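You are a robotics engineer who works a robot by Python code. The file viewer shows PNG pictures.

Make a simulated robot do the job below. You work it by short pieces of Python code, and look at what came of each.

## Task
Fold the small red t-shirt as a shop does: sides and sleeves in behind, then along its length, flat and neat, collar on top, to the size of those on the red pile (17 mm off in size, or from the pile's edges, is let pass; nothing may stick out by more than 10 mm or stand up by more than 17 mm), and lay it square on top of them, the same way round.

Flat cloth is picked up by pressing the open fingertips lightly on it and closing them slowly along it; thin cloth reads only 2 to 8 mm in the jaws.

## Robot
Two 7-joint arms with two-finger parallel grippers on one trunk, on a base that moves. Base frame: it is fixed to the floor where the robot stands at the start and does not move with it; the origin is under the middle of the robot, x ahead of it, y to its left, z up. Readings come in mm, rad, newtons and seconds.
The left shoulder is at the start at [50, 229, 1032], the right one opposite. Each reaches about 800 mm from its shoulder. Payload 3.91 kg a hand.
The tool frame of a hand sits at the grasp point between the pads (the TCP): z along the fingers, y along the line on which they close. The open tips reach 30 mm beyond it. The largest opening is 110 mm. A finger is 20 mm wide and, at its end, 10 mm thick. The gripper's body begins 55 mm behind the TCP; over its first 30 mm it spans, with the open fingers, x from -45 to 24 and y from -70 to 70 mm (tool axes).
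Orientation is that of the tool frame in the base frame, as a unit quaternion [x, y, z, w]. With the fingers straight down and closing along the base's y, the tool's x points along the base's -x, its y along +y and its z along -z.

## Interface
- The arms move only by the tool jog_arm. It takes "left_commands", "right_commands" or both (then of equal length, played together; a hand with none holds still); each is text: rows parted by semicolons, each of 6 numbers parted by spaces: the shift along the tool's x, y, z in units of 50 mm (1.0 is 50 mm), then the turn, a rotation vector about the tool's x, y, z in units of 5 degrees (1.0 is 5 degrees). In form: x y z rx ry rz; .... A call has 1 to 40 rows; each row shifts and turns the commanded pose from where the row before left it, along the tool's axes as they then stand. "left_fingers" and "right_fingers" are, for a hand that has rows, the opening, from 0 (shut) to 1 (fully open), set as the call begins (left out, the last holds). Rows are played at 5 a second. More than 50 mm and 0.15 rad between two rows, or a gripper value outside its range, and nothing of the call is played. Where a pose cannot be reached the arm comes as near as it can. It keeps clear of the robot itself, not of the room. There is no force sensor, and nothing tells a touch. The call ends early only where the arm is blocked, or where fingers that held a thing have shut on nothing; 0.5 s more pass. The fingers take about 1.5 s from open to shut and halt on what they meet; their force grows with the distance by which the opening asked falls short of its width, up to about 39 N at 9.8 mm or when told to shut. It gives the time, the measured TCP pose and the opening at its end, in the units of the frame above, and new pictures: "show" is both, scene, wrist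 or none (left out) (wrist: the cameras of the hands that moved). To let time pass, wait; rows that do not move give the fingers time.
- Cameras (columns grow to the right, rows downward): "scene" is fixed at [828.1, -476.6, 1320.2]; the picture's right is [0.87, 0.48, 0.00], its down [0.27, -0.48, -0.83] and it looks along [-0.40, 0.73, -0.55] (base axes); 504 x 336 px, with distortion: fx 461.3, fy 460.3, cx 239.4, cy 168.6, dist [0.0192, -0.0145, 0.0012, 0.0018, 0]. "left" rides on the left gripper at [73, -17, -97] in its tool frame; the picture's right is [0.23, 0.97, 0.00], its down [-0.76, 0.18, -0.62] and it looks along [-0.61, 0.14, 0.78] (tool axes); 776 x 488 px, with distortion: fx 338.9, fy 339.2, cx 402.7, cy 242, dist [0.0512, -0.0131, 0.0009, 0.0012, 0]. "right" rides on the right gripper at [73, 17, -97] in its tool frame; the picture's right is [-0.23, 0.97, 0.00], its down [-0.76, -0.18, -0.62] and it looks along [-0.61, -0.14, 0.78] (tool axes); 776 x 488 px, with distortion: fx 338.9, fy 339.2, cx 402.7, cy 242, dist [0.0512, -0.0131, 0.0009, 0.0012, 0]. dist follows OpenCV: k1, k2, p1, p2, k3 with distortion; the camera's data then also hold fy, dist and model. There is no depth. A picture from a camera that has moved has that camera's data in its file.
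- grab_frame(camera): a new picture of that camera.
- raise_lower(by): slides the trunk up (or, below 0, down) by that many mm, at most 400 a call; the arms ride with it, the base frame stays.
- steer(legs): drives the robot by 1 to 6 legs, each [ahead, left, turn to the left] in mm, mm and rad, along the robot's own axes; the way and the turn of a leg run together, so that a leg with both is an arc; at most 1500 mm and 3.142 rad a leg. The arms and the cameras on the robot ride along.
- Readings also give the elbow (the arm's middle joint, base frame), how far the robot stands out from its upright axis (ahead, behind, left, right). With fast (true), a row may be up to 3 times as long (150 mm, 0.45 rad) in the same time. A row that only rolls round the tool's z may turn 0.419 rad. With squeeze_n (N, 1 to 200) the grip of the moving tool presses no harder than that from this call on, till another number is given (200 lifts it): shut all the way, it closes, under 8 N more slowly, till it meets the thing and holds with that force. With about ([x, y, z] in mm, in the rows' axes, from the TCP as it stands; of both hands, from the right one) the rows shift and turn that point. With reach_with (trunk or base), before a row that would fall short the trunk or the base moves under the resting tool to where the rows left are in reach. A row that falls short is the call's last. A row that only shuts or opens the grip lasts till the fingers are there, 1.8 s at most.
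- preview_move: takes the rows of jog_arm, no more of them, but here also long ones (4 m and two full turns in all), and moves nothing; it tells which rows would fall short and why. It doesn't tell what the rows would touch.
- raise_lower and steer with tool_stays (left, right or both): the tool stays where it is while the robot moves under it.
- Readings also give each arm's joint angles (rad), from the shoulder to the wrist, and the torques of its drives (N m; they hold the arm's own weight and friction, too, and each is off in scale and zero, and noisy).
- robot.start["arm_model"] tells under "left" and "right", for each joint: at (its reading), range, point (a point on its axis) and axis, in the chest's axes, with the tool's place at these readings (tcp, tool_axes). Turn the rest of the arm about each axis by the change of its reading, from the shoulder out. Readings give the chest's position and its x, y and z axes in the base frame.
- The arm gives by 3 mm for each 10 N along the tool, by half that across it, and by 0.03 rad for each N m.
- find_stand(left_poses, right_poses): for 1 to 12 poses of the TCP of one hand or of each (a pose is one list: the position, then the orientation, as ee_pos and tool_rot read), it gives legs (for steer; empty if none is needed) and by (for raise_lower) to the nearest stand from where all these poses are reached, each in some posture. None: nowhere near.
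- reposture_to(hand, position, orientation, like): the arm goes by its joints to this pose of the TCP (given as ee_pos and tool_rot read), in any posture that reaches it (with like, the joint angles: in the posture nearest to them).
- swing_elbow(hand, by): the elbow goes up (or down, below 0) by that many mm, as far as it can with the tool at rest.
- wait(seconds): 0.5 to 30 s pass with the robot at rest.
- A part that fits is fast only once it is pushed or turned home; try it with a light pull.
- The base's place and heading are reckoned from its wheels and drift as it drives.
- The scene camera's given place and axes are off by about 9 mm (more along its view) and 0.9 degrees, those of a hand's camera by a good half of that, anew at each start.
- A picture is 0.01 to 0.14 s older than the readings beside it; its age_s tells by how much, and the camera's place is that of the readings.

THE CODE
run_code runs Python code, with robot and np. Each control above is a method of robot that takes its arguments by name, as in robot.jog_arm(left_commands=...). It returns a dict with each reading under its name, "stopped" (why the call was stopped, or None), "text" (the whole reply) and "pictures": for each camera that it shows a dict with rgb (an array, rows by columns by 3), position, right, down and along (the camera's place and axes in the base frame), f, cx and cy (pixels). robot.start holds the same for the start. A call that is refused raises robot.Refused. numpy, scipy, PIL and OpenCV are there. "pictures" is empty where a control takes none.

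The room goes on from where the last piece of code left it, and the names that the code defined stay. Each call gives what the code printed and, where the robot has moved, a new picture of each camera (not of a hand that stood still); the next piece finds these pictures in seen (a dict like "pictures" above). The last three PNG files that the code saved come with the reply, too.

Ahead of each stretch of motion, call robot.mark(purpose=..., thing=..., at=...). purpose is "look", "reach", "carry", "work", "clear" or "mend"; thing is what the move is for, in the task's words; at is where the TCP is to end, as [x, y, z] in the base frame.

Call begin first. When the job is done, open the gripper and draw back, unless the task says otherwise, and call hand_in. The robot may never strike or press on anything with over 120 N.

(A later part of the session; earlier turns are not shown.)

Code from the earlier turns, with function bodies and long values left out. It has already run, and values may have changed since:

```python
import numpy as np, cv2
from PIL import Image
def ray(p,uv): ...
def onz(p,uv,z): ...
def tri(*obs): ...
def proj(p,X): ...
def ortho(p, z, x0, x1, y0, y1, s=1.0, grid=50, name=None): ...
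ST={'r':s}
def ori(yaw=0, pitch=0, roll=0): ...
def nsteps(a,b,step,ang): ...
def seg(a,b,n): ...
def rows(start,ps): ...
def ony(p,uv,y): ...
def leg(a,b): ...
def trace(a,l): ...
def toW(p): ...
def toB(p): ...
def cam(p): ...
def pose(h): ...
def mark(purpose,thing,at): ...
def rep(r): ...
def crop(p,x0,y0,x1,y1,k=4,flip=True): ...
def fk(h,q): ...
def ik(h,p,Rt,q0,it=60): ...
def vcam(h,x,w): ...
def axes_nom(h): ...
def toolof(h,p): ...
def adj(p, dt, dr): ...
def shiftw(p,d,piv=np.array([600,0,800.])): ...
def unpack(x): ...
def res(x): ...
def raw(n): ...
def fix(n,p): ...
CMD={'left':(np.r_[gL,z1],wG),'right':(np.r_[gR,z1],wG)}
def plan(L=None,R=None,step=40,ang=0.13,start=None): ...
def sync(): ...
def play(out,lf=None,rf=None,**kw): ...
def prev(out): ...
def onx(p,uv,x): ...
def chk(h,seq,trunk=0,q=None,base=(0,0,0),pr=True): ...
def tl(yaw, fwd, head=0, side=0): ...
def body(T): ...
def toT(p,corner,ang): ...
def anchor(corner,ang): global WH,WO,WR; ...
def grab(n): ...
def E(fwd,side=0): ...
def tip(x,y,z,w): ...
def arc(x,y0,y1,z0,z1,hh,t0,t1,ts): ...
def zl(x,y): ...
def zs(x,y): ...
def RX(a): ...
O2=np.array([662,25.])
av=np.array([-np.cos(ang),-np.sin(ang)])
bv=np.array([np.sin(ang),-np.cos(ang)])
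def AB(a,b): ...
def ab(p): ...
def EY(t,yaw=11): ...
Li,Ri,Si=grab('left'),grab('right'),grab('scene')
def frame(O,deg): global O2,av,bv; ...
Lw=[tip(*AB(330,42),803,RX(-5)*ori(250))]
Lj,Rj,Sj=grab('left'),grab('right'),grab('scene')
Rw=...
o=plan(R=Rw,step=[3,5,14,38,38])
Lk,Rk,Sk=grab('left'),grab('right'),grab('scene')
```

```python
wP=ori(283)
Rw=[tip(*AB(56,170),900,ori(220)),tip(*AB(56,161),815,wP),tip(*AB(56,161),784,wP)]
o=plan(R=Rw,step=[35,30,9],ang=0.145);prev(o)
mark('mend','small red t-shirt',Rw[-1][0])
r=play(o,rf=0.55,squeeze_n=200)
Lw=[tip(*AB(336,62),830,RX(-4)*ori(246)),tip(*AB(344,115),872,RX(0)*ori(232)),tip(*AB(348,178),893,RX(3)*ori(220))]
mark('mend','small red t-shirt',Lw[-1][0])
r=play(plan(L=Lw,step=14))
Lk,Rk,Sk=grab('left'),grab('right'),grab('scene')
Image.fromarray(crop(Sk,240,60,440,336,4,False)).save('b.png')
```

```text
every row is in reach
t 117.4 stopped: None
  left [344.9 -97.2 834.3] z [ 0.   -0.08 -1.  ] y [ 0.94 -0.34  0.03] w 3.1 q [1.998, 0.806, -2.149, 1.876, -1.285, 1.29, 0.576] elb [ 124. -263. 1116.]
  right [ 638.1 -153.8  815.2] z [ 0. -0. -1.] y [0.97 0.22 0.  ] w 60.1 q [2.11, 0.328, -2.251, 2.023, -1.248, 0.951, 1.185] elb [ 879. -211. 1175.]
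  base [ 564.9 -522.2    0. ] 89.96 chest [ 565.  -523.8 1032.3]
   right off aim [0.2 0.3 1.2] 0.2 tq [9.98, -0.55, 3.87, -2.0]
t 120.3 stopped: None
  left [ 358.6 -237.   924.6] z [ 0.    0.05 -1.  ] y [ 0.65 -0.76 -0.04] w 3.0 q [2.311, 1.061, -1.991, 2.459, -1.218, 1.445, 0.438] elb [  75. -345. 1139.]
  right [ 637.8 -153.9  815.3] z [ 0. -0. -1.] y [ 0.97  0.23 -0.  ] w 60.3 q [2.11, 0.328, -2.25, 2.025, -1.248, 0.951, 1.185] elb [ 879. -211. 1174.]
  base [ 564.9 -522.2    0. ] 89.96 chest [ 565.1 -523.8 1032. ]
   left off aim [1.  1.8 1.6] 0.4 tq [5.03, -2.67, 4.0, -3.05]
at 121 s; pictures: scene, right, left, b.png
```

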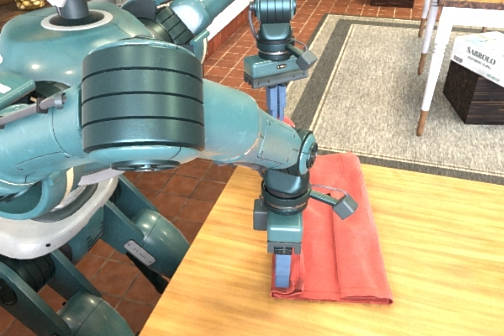

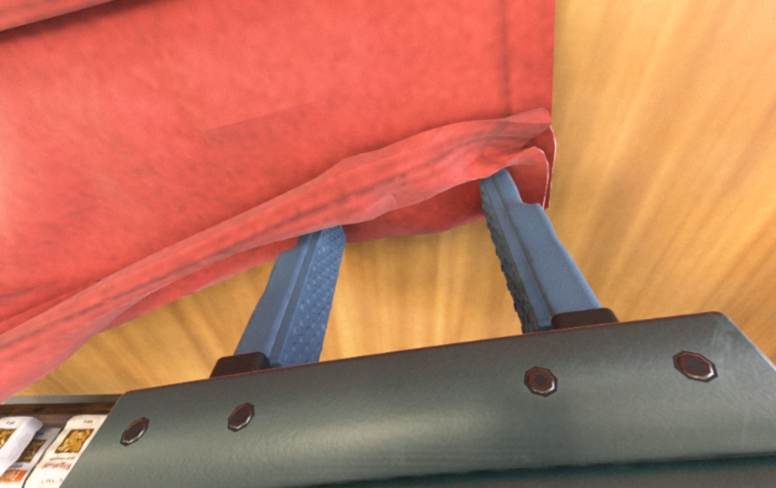

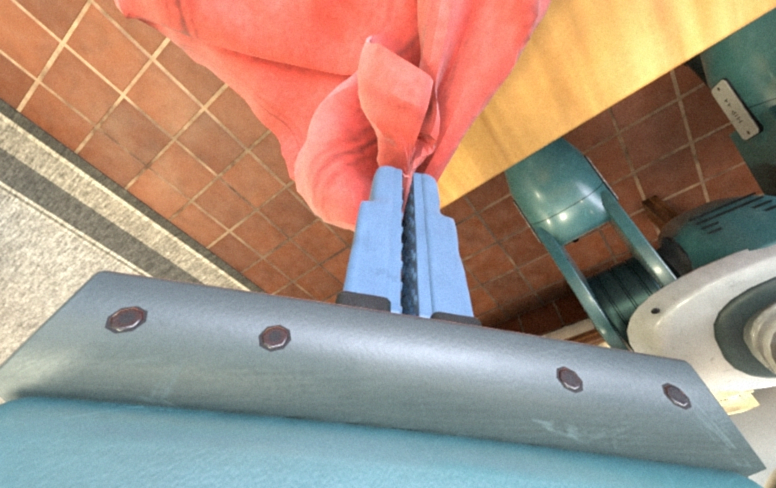

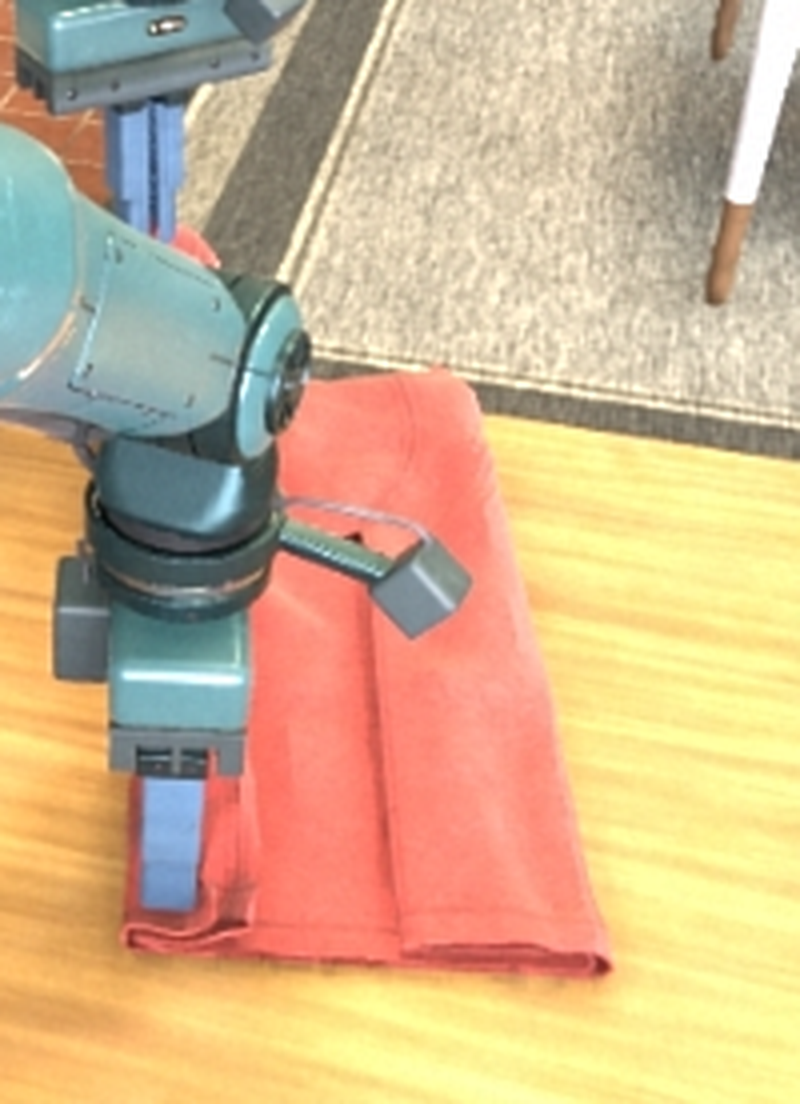

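```python
Lw=[tip(*AB(349,150),886,RX(0)*ori(226)),tip(*AB(350,112),862,RX(-3)*ori(238)),tip(*AB(350,84),828,RX(-5)*ori(247)),tip(*AB(350,73),804,RX(-5)*ori(250))]
mark('mend','small red t-shirt',Lw[-1][0])
r=play(plan(L=Lw,step=12))
Lk,Rk,Sk=grab('left'),grab('right'),grab('scene')
Image.fromarray(crop(Sk,240,60,440,336,4,False)).save('b.png')
Image.fromarray(np.hstack([ortho(p,790,230,740,-290,70,1.6,50) for p in(Lk,Rk,Sk)])).save('a.png')
```

```text
t 123.8 stopped: None
  left [ 332.5 -130.8  835. ] z [-0.   -0.09 -1.  ] y [ 0.94 -0.34  0.03] w 3.0 q [2.03, 0.904, -2.159, 2.012, -1.325, 1.312, 0.621] elb [ 102. -285. 1112.]
  right [ 638.  -153.8  815.2] z [ 0. -0. -1.] y [0.97 0.23 0.  ] w 60.2 q [2.11, 0.328, -2.25, 2.025, -1.246, 0.953, 1.185] elb [ 879. -211. 1174.]
  base [ 564.9 -522.2    0. ] 89.96 chest [ 565.  -523.9 1031.5]
   left off aim [0.9 2.1 1.1] 0.4 tq [8.6, -1.87, 4.95, -2.23]
at 124 s; pictures: scene, left, b.png, a.png
```

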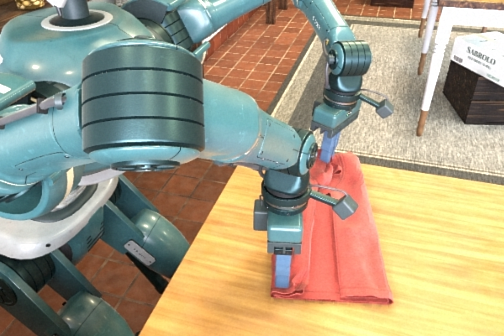

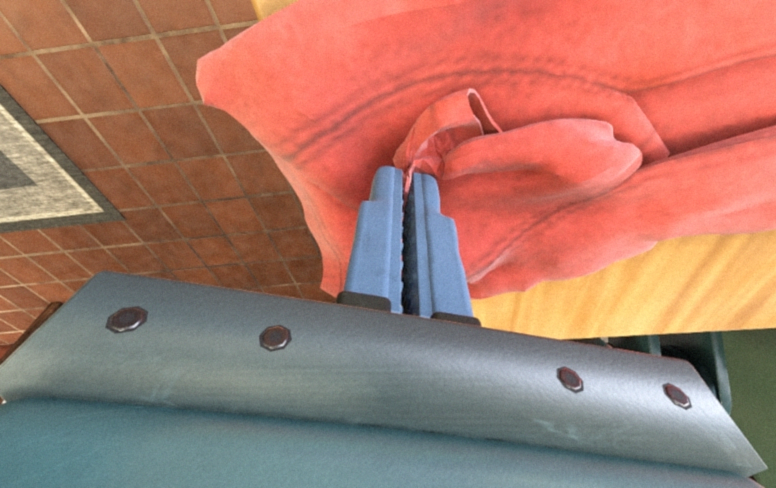

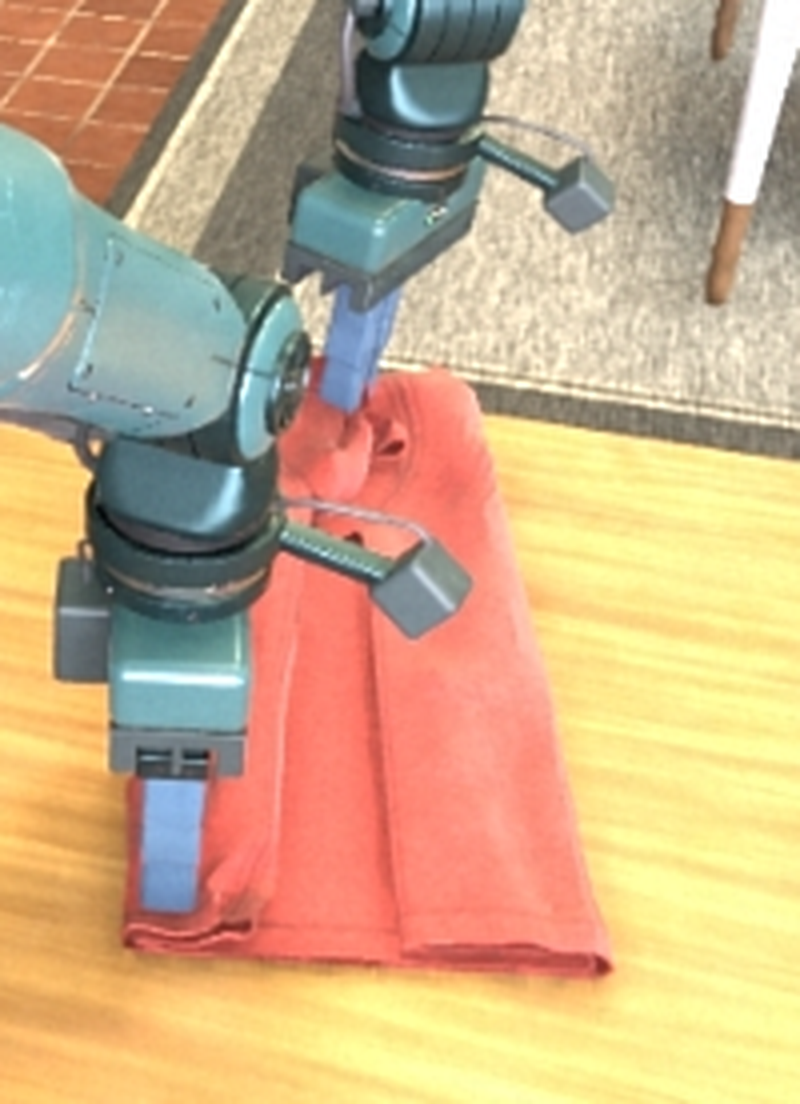

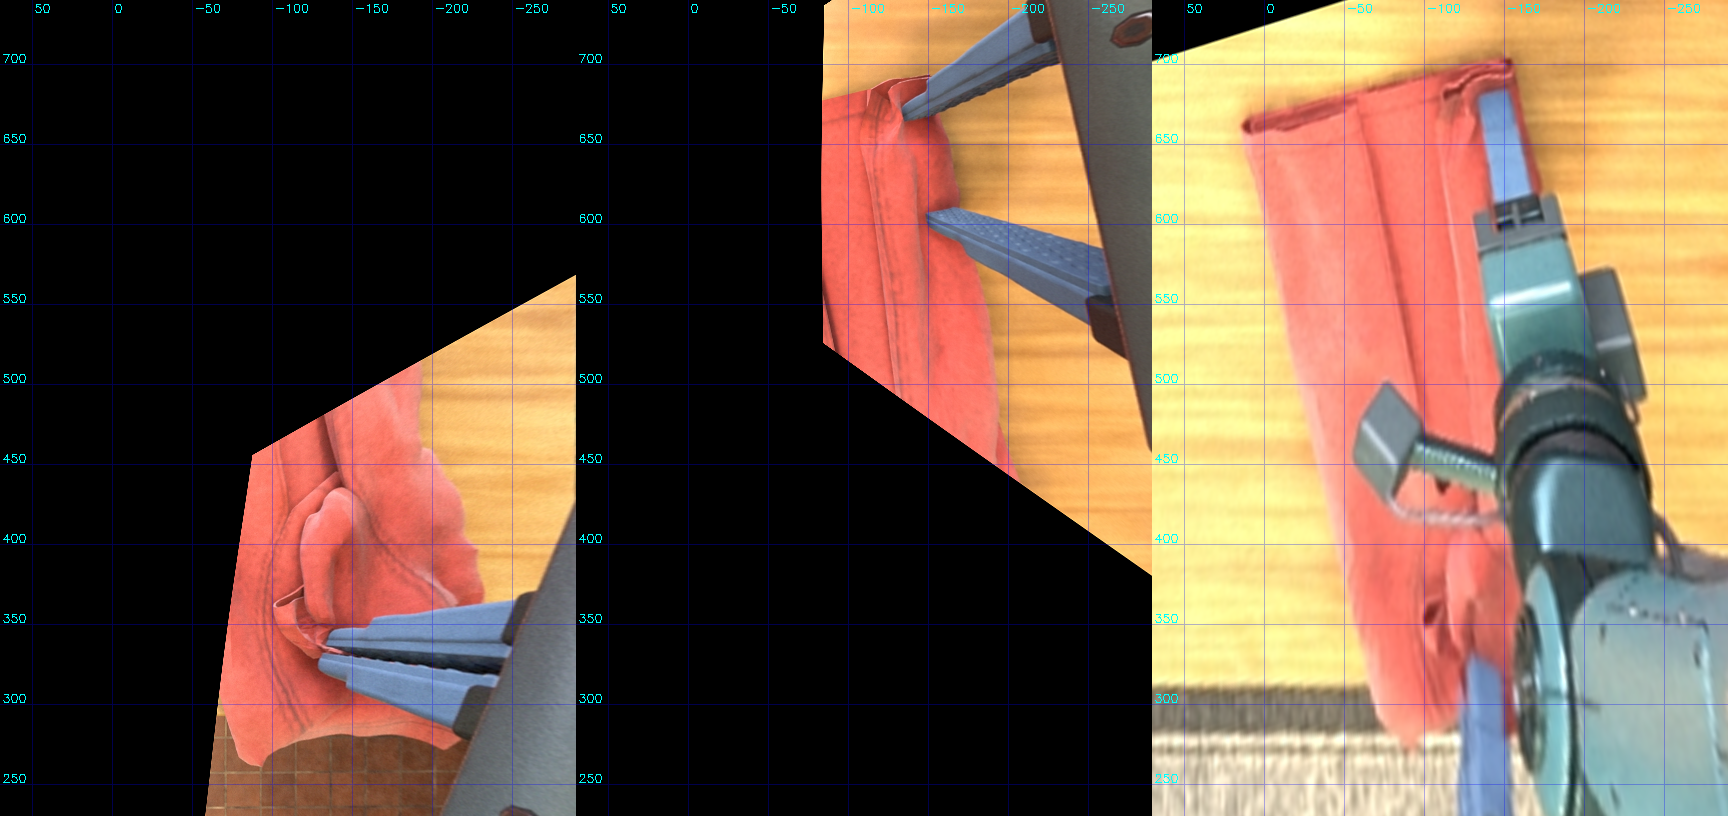

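```python
mark('clear','small red t-shirt',[440,-100,1010])
Lw=[tip(*AB(350,72),805,RX(-5)*ori(250)),tip(*AB(350,70),830,RX(-5)*ori(250)),([380,-130,930],ori(220)),([440,-130,1010],ori(193))]
Rw=[tip(*AB(56,161),792,wP),tip(*AB(56,161),820,wP),([680,-180,950],ori(245)),([720,-200,1060],RX(18)*ori(205))]
r=play(plan(L=Lw,R=Rw,step=[2.5,12,35,35],ang=0.145),lf=0.6,rf=0.7)
Lk,Rk,Sk=grab('left'),grab('right'),grab('scene')
Image.fromarray(crop(Sk,240,120,440,320,5,False)).save('b.png');Image.fromarray(crop(Lk,270,0,570,230,4)).save('c.png')
Image.fromarray(np.hstack([ortho(p,790,230,740,-290,70,1.6,50) for p in(Lk,Rk,Sk)])).save('a.png')
```

```text
t 128.0 stopped: None
  left [ 441.3 -128.6 1011.8] z [-0.  0. -1.] y [ 0.23 -0.97 -0.  ] w 66.4 q [2.224, 0.618, -1.812, 1.854, -1.03, 1.58, -0.173] elb [ 172. -262. 1189.]
  right [ 720.  -200.2 1060.2] z [ 0.    0.31 -0.95] y [ 0.42 -0.86 -0.28] w 77.2 q [2.663, 0.794, -1.925, 2.213, -1.012, 1.456, 2.424] elb [1002. -362. 1234.]
  base [ 564.9 -522.2    0. ] 89.96 chest [ 565.2 -524.  1032.1]
   left off aim [1.3 1.4 1.8] 0.2 tq [8.44, -1.07, 4.71, -3.4]
   right off aim [-0.  -0.2  0.2] 0.1 tq [5.91, -3.52, 3.95, -4.69]
at 128 s; pictures: scene, right, left, b.png, c.png, a.png
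```

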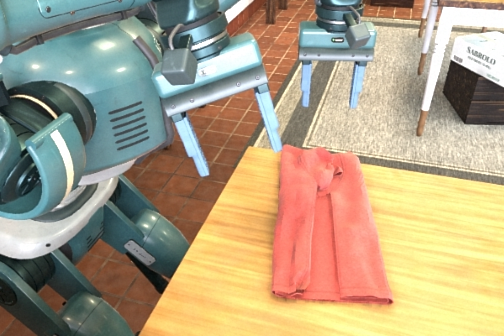

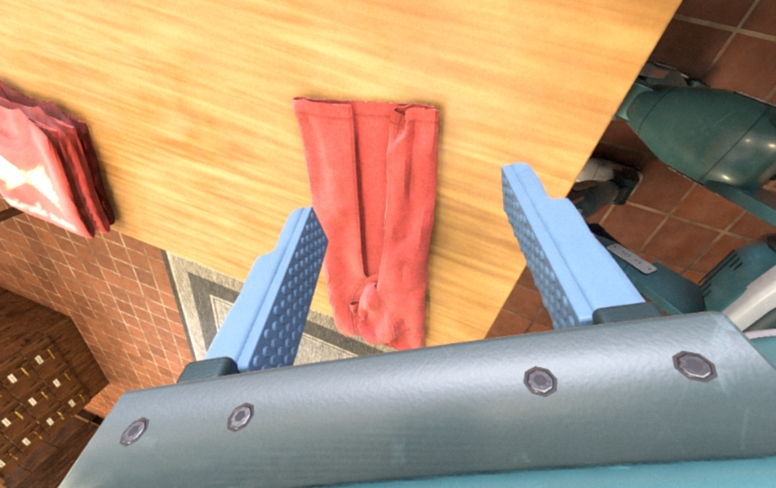

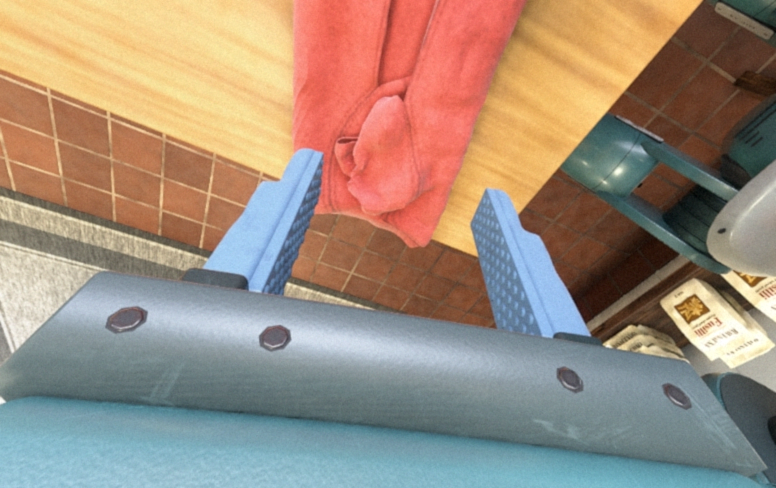

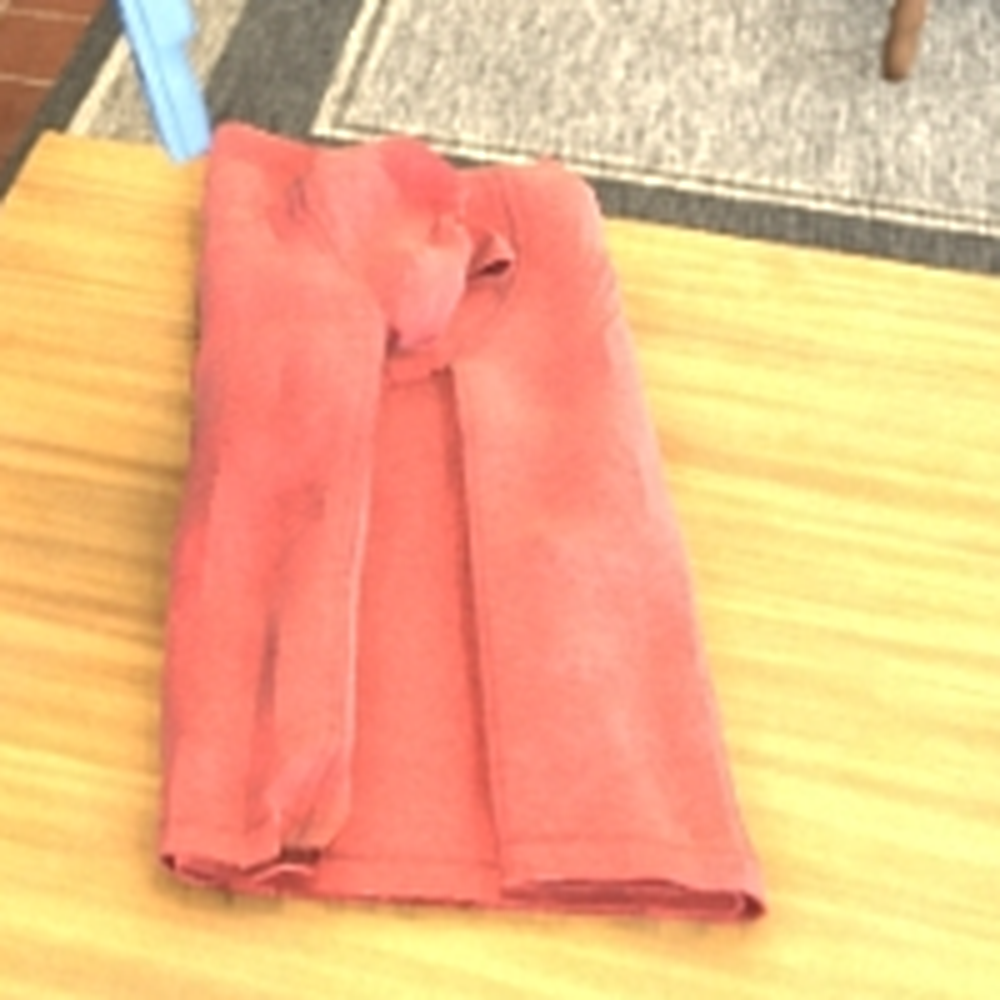

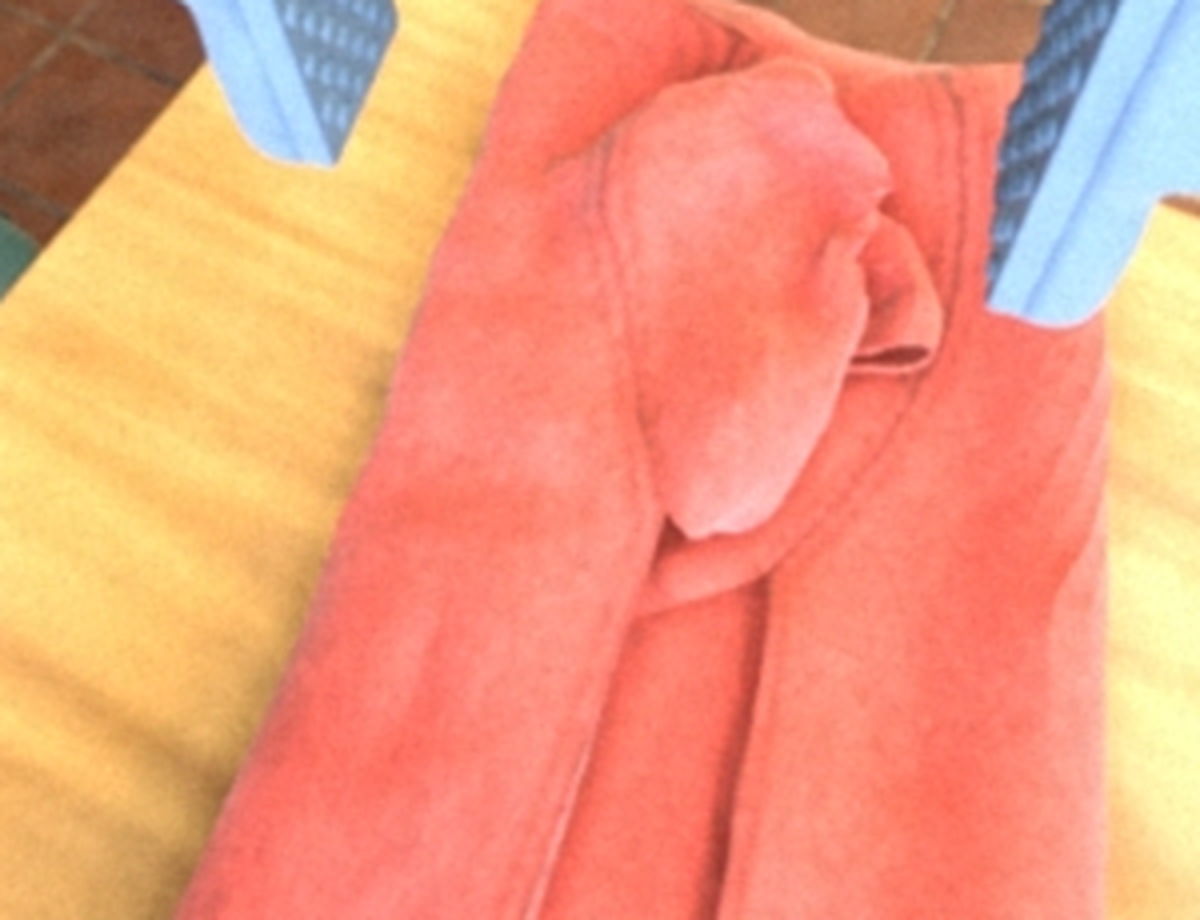

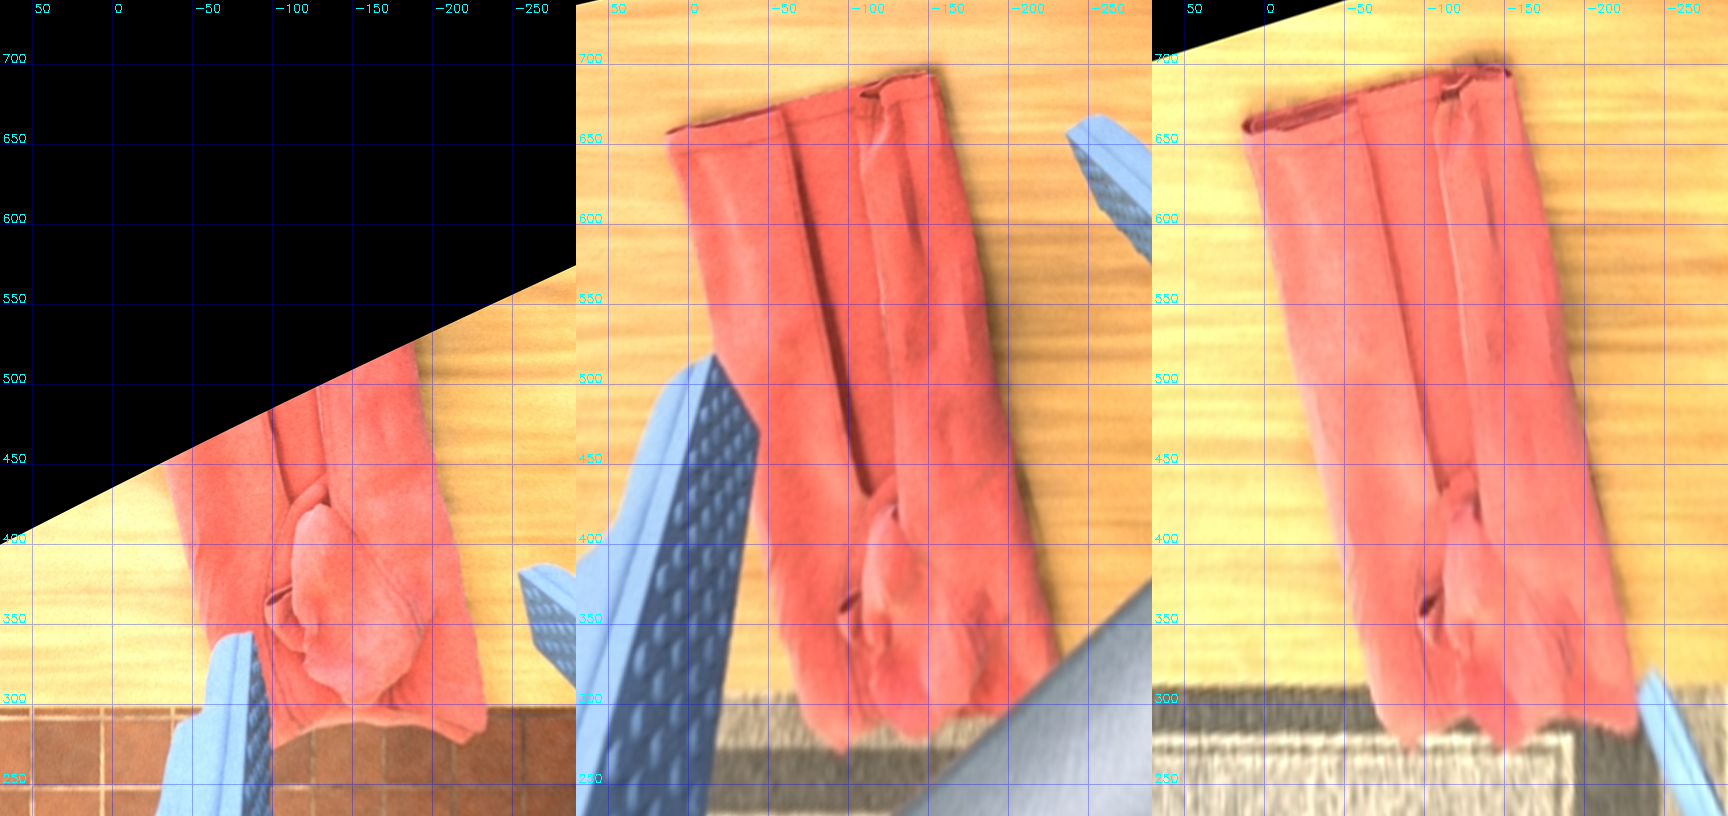

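```python
def zl(x,y): return (570-x/4-.5,230-y/4-.5)
def zs(x,y): return (240+x/5-.5,120+y/5-.5)
for n,l,s_ in(('pinch mark',(878,205),(461,200)),('tip',(930,352),(511,260)),('ball low end',(700,537),(408,348)),('ball top end',(810,66),(410,137)),('armpit',(664,520),(389,335)),('pit1',(765,585),(452,368))):
    x,e=tri((Lk,zl(*l)),(Sk,zs(*s_)));print(n,x,e,ab(x).round())
def stereo(pa,pb,x0,x1,y0,y1,zs_,s=1.0,win=15):
    best=None;sc=[]
    for z in zs_:
        a=ortho(pa,z,x0,x1,y0,y1,s,0).astype(np.float32)[...,1];b=ortho(pb,z,x0,x1,y0,y1,s,0).astype(np.float32)[...,1]
        f=lambda u:cv2.GaussianBlur(u,(0,0),win/3)
        a=cv2.GaussianBlur(a,(0,0),1.2);b=cv2.GaussianBlur(b,(0,0),1.2);a-=f(a);b-=f(b)
        sc.append(f(a*b)/np.sqrt(f(a*a)*f(b*b)+1e-3))
    sc=np.array(sc);return np.array(zs_)[sc.argmax(0)],sc.max(0)
```

```text
pinch mark [ 339.2 -120.1  805.1] [0.4, 0.4] [339.  60.]
tip [365.7 -96.1 797.9] [0.0, 0.0] [308.  42.]
ball low end [ 424.2 -127.2  789.6] [0.7, 0.7] [258.  86.]
ball top end [ 317.1 -147.   817.8] [1.0, 1.0] [367.  81.]
armpit [ 426.  -134.9  795.6] [0.9, 0.9] [258.  94.]
pit1 [ 425.6 -110.3  784.8] [1.1, 1.1] [253.  70.]
at 128 s; pictures: none, as the robot has not moved
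```

```python
mark('mend','small red t-shirt',[356,-101,825])
r=rep(robot.steer(legs=[[-100,0,0]]));sync()
Ll,Rl=grab('left'),grab('right')
Image.fromarray(np.hstack([ortho(p,777.5,230,740,-340,70,1.6,50) for p in(Ll,Rl)])).save('a.png')
```

```text
t 129.4 stopped: None
  left [ 441.6 -231.8 1011.6] z [-0.  0. -1.] y [ 0.23 -0.97 -0.  ] w 66.4 q [2.224, 0.62, -1.812, 1.854, -1.03, 1.58, -0.171] elb [ 172. -365. 1189.]
  right [ 720.3 -303.4 1060.2] z [ 0.    0.31 -0.95] y [ 0.42 -0.86 -0.28] w 77.2 q [2.663, 0.794, -1.927, 2.213, -1.012, 1.456, 2.423] elb [1002. -464. 1234.]
  base [ 561.5 -629.6    0. ] 90.02 chest [ 565.2 -627.  1032. ]
at 129 s; pictures: scene, right, left, a.png
```

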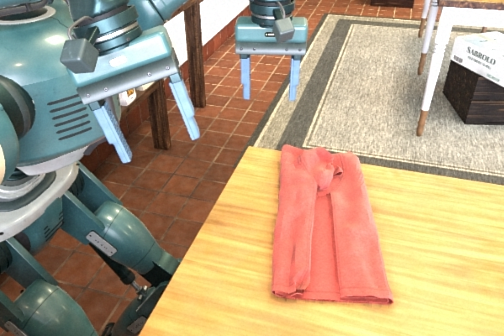

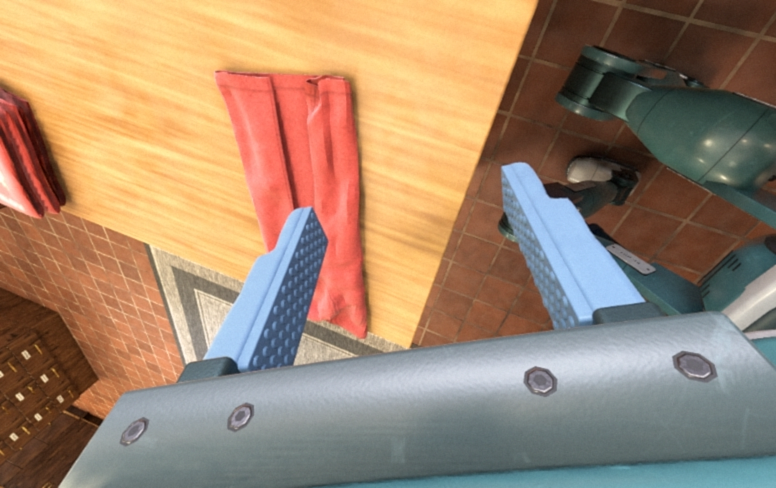

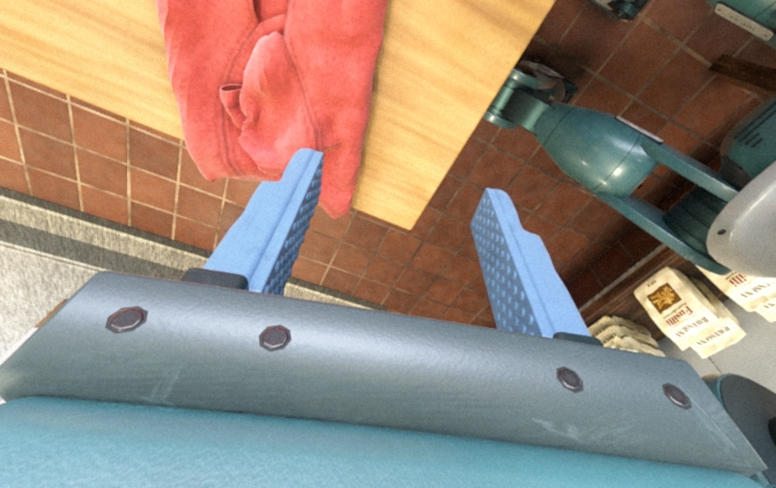

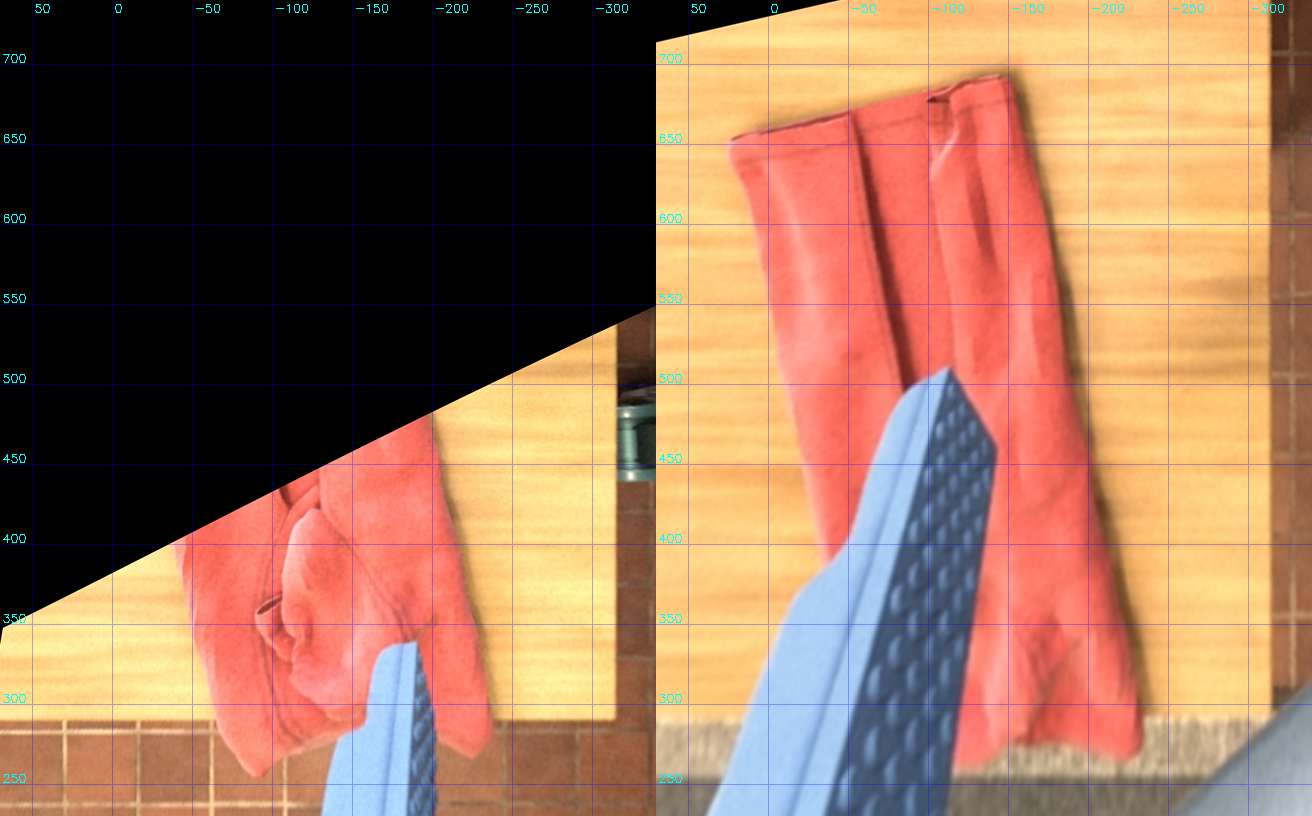

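```python
wT=ori(193);tL=np.array([356,-102.])
Lw=[tip(380,-130,900,wT),tip(*tL,830,wT),tip(*tL,795.5,wT)]
Rw=[tip(*AB(50,185),900,ori(250)),tip(*AB(52,157),818,wP),tip(*AB(52,157),782.5,wP)]
o=plan(L=Lw,R=Rw,step=[35,28,9],ang=0.145);prev(o)
mark('mend','small red t-shirt',Lw[-1][0])
r=play(o,lf=25/110,rf=0.5,squeeze_n=200)
Lm=grab('left');Image.fromarray(crop(Lm,300,80,520,250,6)).save('a.png')
```

```text
every row is in reach
t 133.2 stopped: None
  left [ 356.3 -101.4  826. ] z [-0.  0. -1.] y [ 0.23 -0.97 -0.  ] w 24.8 q [1.817, 0.639, -1.997, 1.485, -1.347, 1.316, -0.565] elb [ 166. -323. 1087.]
  right [ 640.6 -150.2  814.3] z [-0.    0.01 -1.  ] y [0.97 0.23 0.  ] w 55.1 q [1.838, 0.367, -2.021, 1.597, -1.321, 1.22, 0.901] elb [ 888. -290. 1102.]
  base [ 561.5 -630.2    0. ] 90.02 chest [ 565.3 -627.7 1031.9]
   left off aim [0.3 0.6 0.5] 0.2 tq [10.59, -1.23, 5.31, -2.7]
   right off aim [-0.3 -1.   1.8] 0.5 tq [11.74, -0.31, 4.5, -1.24]
at 133 s; pictures: scene, right, left, a.png
```

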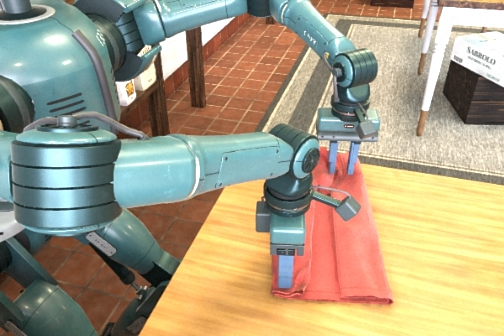

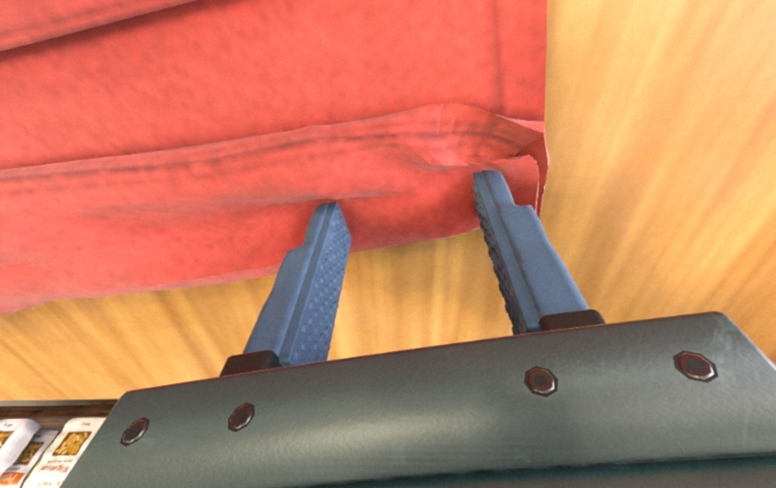

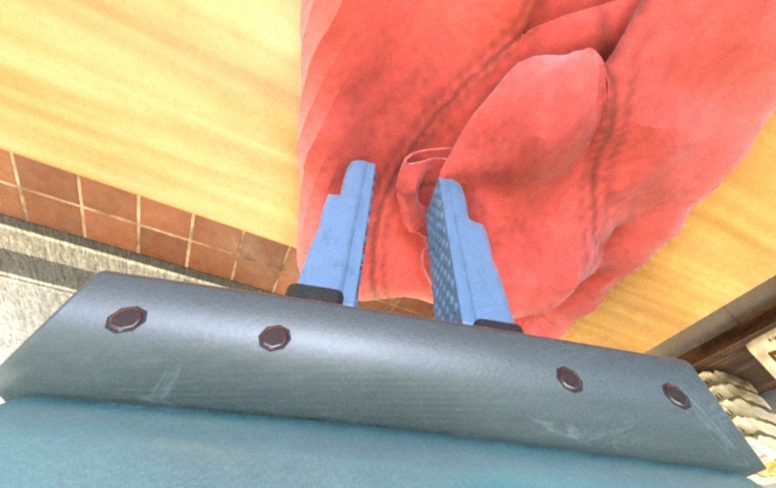

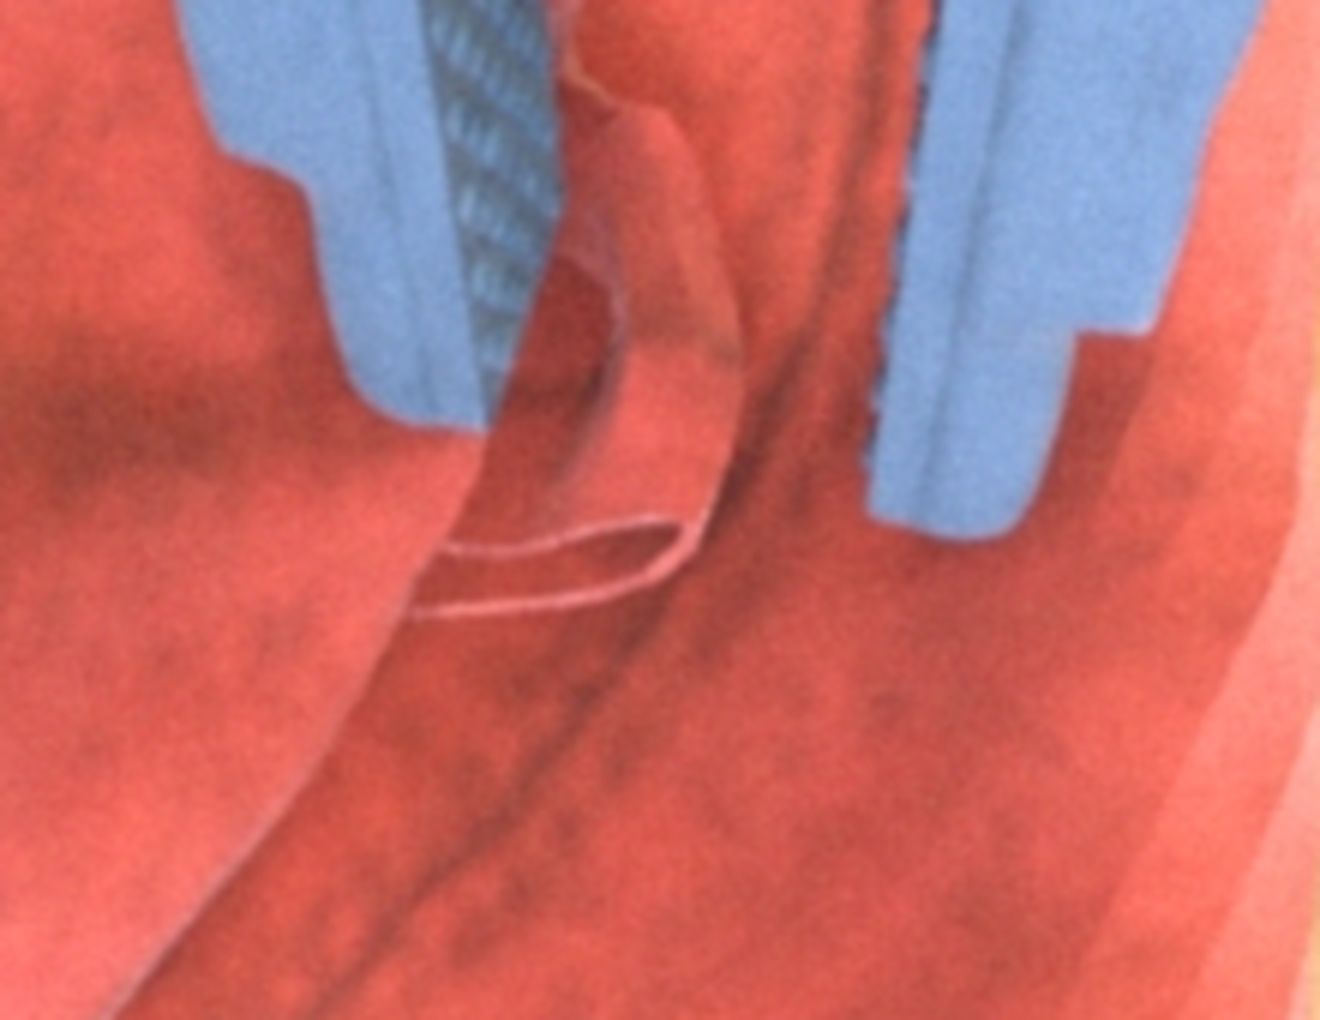

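```python
r=play({'left':[tip(*tL,793,wT)]})
r=play({'left':[CMD['left']]},lf=0,squeeze_n=7)
Lm=grab('left');Image.fromarray(crop(Lm,300,80,520,250,5)).save('a.png')
if 2<r['left_width']<12:
    Lw=[tip(*AB(322,52),825,wT),tip(*AB(326,90),885,wT),tip(*AB(329,165),935,wT)]
    mark('mend','small red t-shirt',Lw[-1][0])
    r=play(plan(L=Lw,step=[10,16,18]),squeeze_n=12)
    Sm=grab('scene');Image.fromarray(crop(Sm,230,60,430,260,5,False)).save('b.png')
```

```text
t 133.8 stopped: None
  left [ 356.4 -102.   823.7] z [-0.  0. -1.] y [ 0.23 -0.97 -0.  ] w 24.8 q [1.812, 0.639, -1.998, 1.487, -1.351, 1.312, -0.564] elb [ 166. -323. 1086.]
  right [ 640.6 -150.2  814.3] z [-0.    0.01 -1.  ] y [0.97 0.23 0.  ] w 55.1 q [1.838, 0.367, -2.021, 1.597, -1.323, 1.22, 0.901] elb [ 888. -290. 1102.]
  base [ 561.5 -630.2    0. ] 90.02 chest [ 565.3 -627.7 1031.9]
   left off aim [ 0.4 -0.   0.7] 0.2 tq [10.14, -1.02, 4.77, -2.42]
t 135.8 stopped: None
  left [ 356.  -102.2  823.3] z [-0.  0. -1.] y [ 0.22 -0.97 -0.  ] w 2.0 q [1.812, 0.639, -1.997, 1.487, -1.351, 1.312, -0.567] elb [ 166. -323. 1086.]
  right [ 640.6 -150.2  814.3] z [-0.    0.01 -1.  ] y [0.97 0.23 0.  ] w 55.1 q [1.838, 0.367, -2.021, 1.597, -1.321, 1.22, 0.901] elb [ 888. -290. 1102.]
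  base [ 561.5 -630.2    0. ] 90.02 chest [ 565.3 -627.7 1031.9]
   left off aim [-0.  -0.2  0.3] 0.1 tq [10.95, -0.98, 5.37, -2.62]
at 136 s; pictures: scene, left, a.png
```

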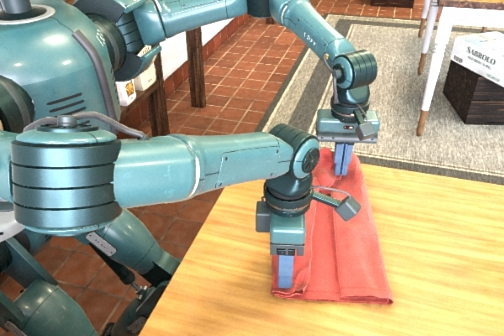

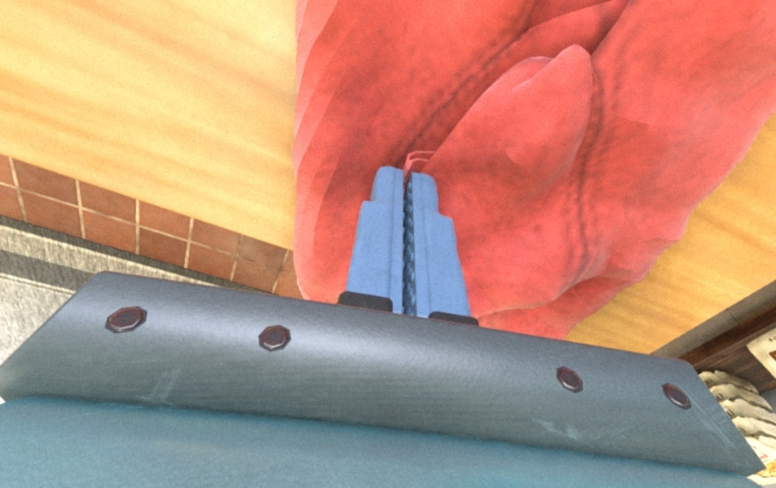

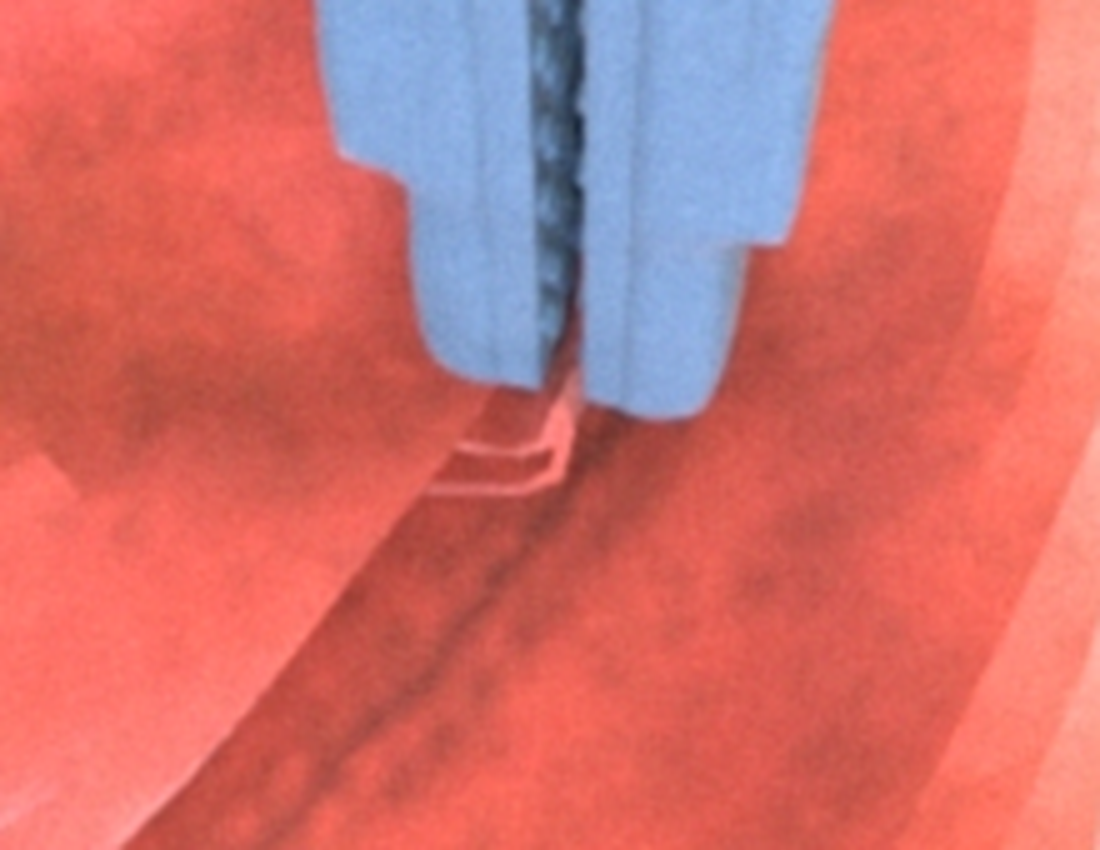

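```python
Lw=[tip(*AB(320,50),815,wT),tip(*AB(324,80),880,wT),tip(*AB(329,160),940,wT)]
mark('mend','small red t-shirt',Lw[-1][0])
r=play(plan(L=Lw,step=[8,14,16]),squeeze_n=20)
Sm,Lm=grab('scene'),grab('left');Image.fromarray(crop(Sm,230,60,430,260,5,False)).save('b.png')
```

```text
t 139.7 stopped: None
  left [ 371.4 -215.   969.4] z [ 0. -0. -1.] y [ 0.23 -0.97  0.  ] w 2.2 q [2.173, 0.812, -1.899, 1.904, -1.148, 1.56, -0.321] elb [ 125. -386. 1154.]
  right [ 640.5 -150.2  814.3] z [-0.    0.01 -1.  ] y [0.97 0.23 0.  ] w 55.1 q [1.838, 0.367, -2.019, 1.597, -1.321, 1.222, 0.901] elb [ 888. -290. 1101.]
  base [ 561.5 -630.2    0. ] 90.02 chest [ 565.4 -627.5 1031. ]
   left off aim [-0.5  0.4 -0.6] 0.1 tq [8.82, -1.68, 5.02, -2.93]
at 140 s; pictures: scene, left, b.png
```

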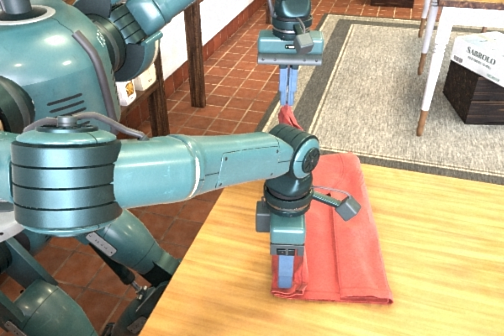

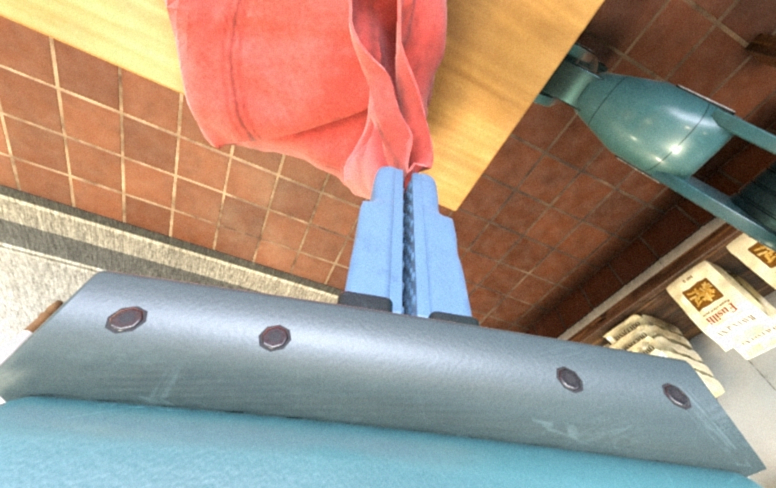

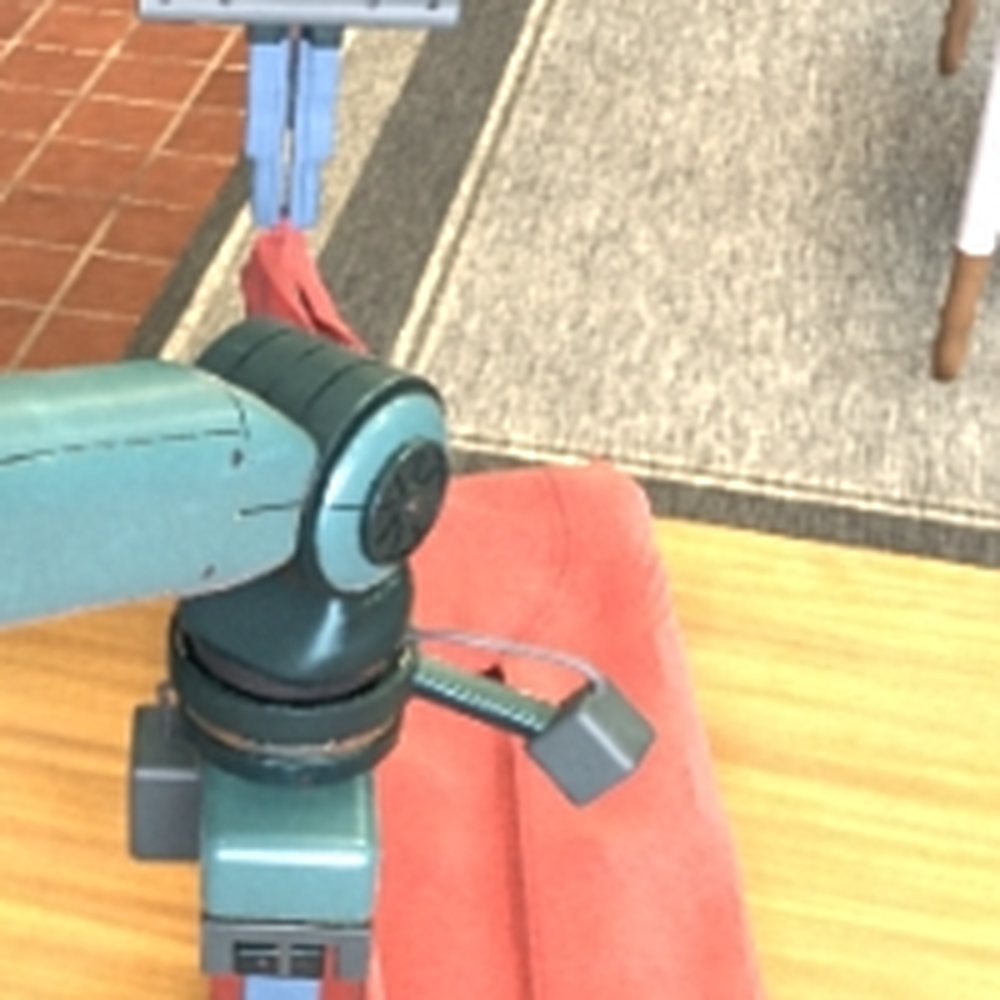

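```python
Image.fromarray(crop(Lm,150,0,500,230,4)).save('a.png');Rm=grab('right');Image.fromarray(Rm['rgb']).save('b.png')
```

```text
at 140 s; pictures: a.png, b.png
```

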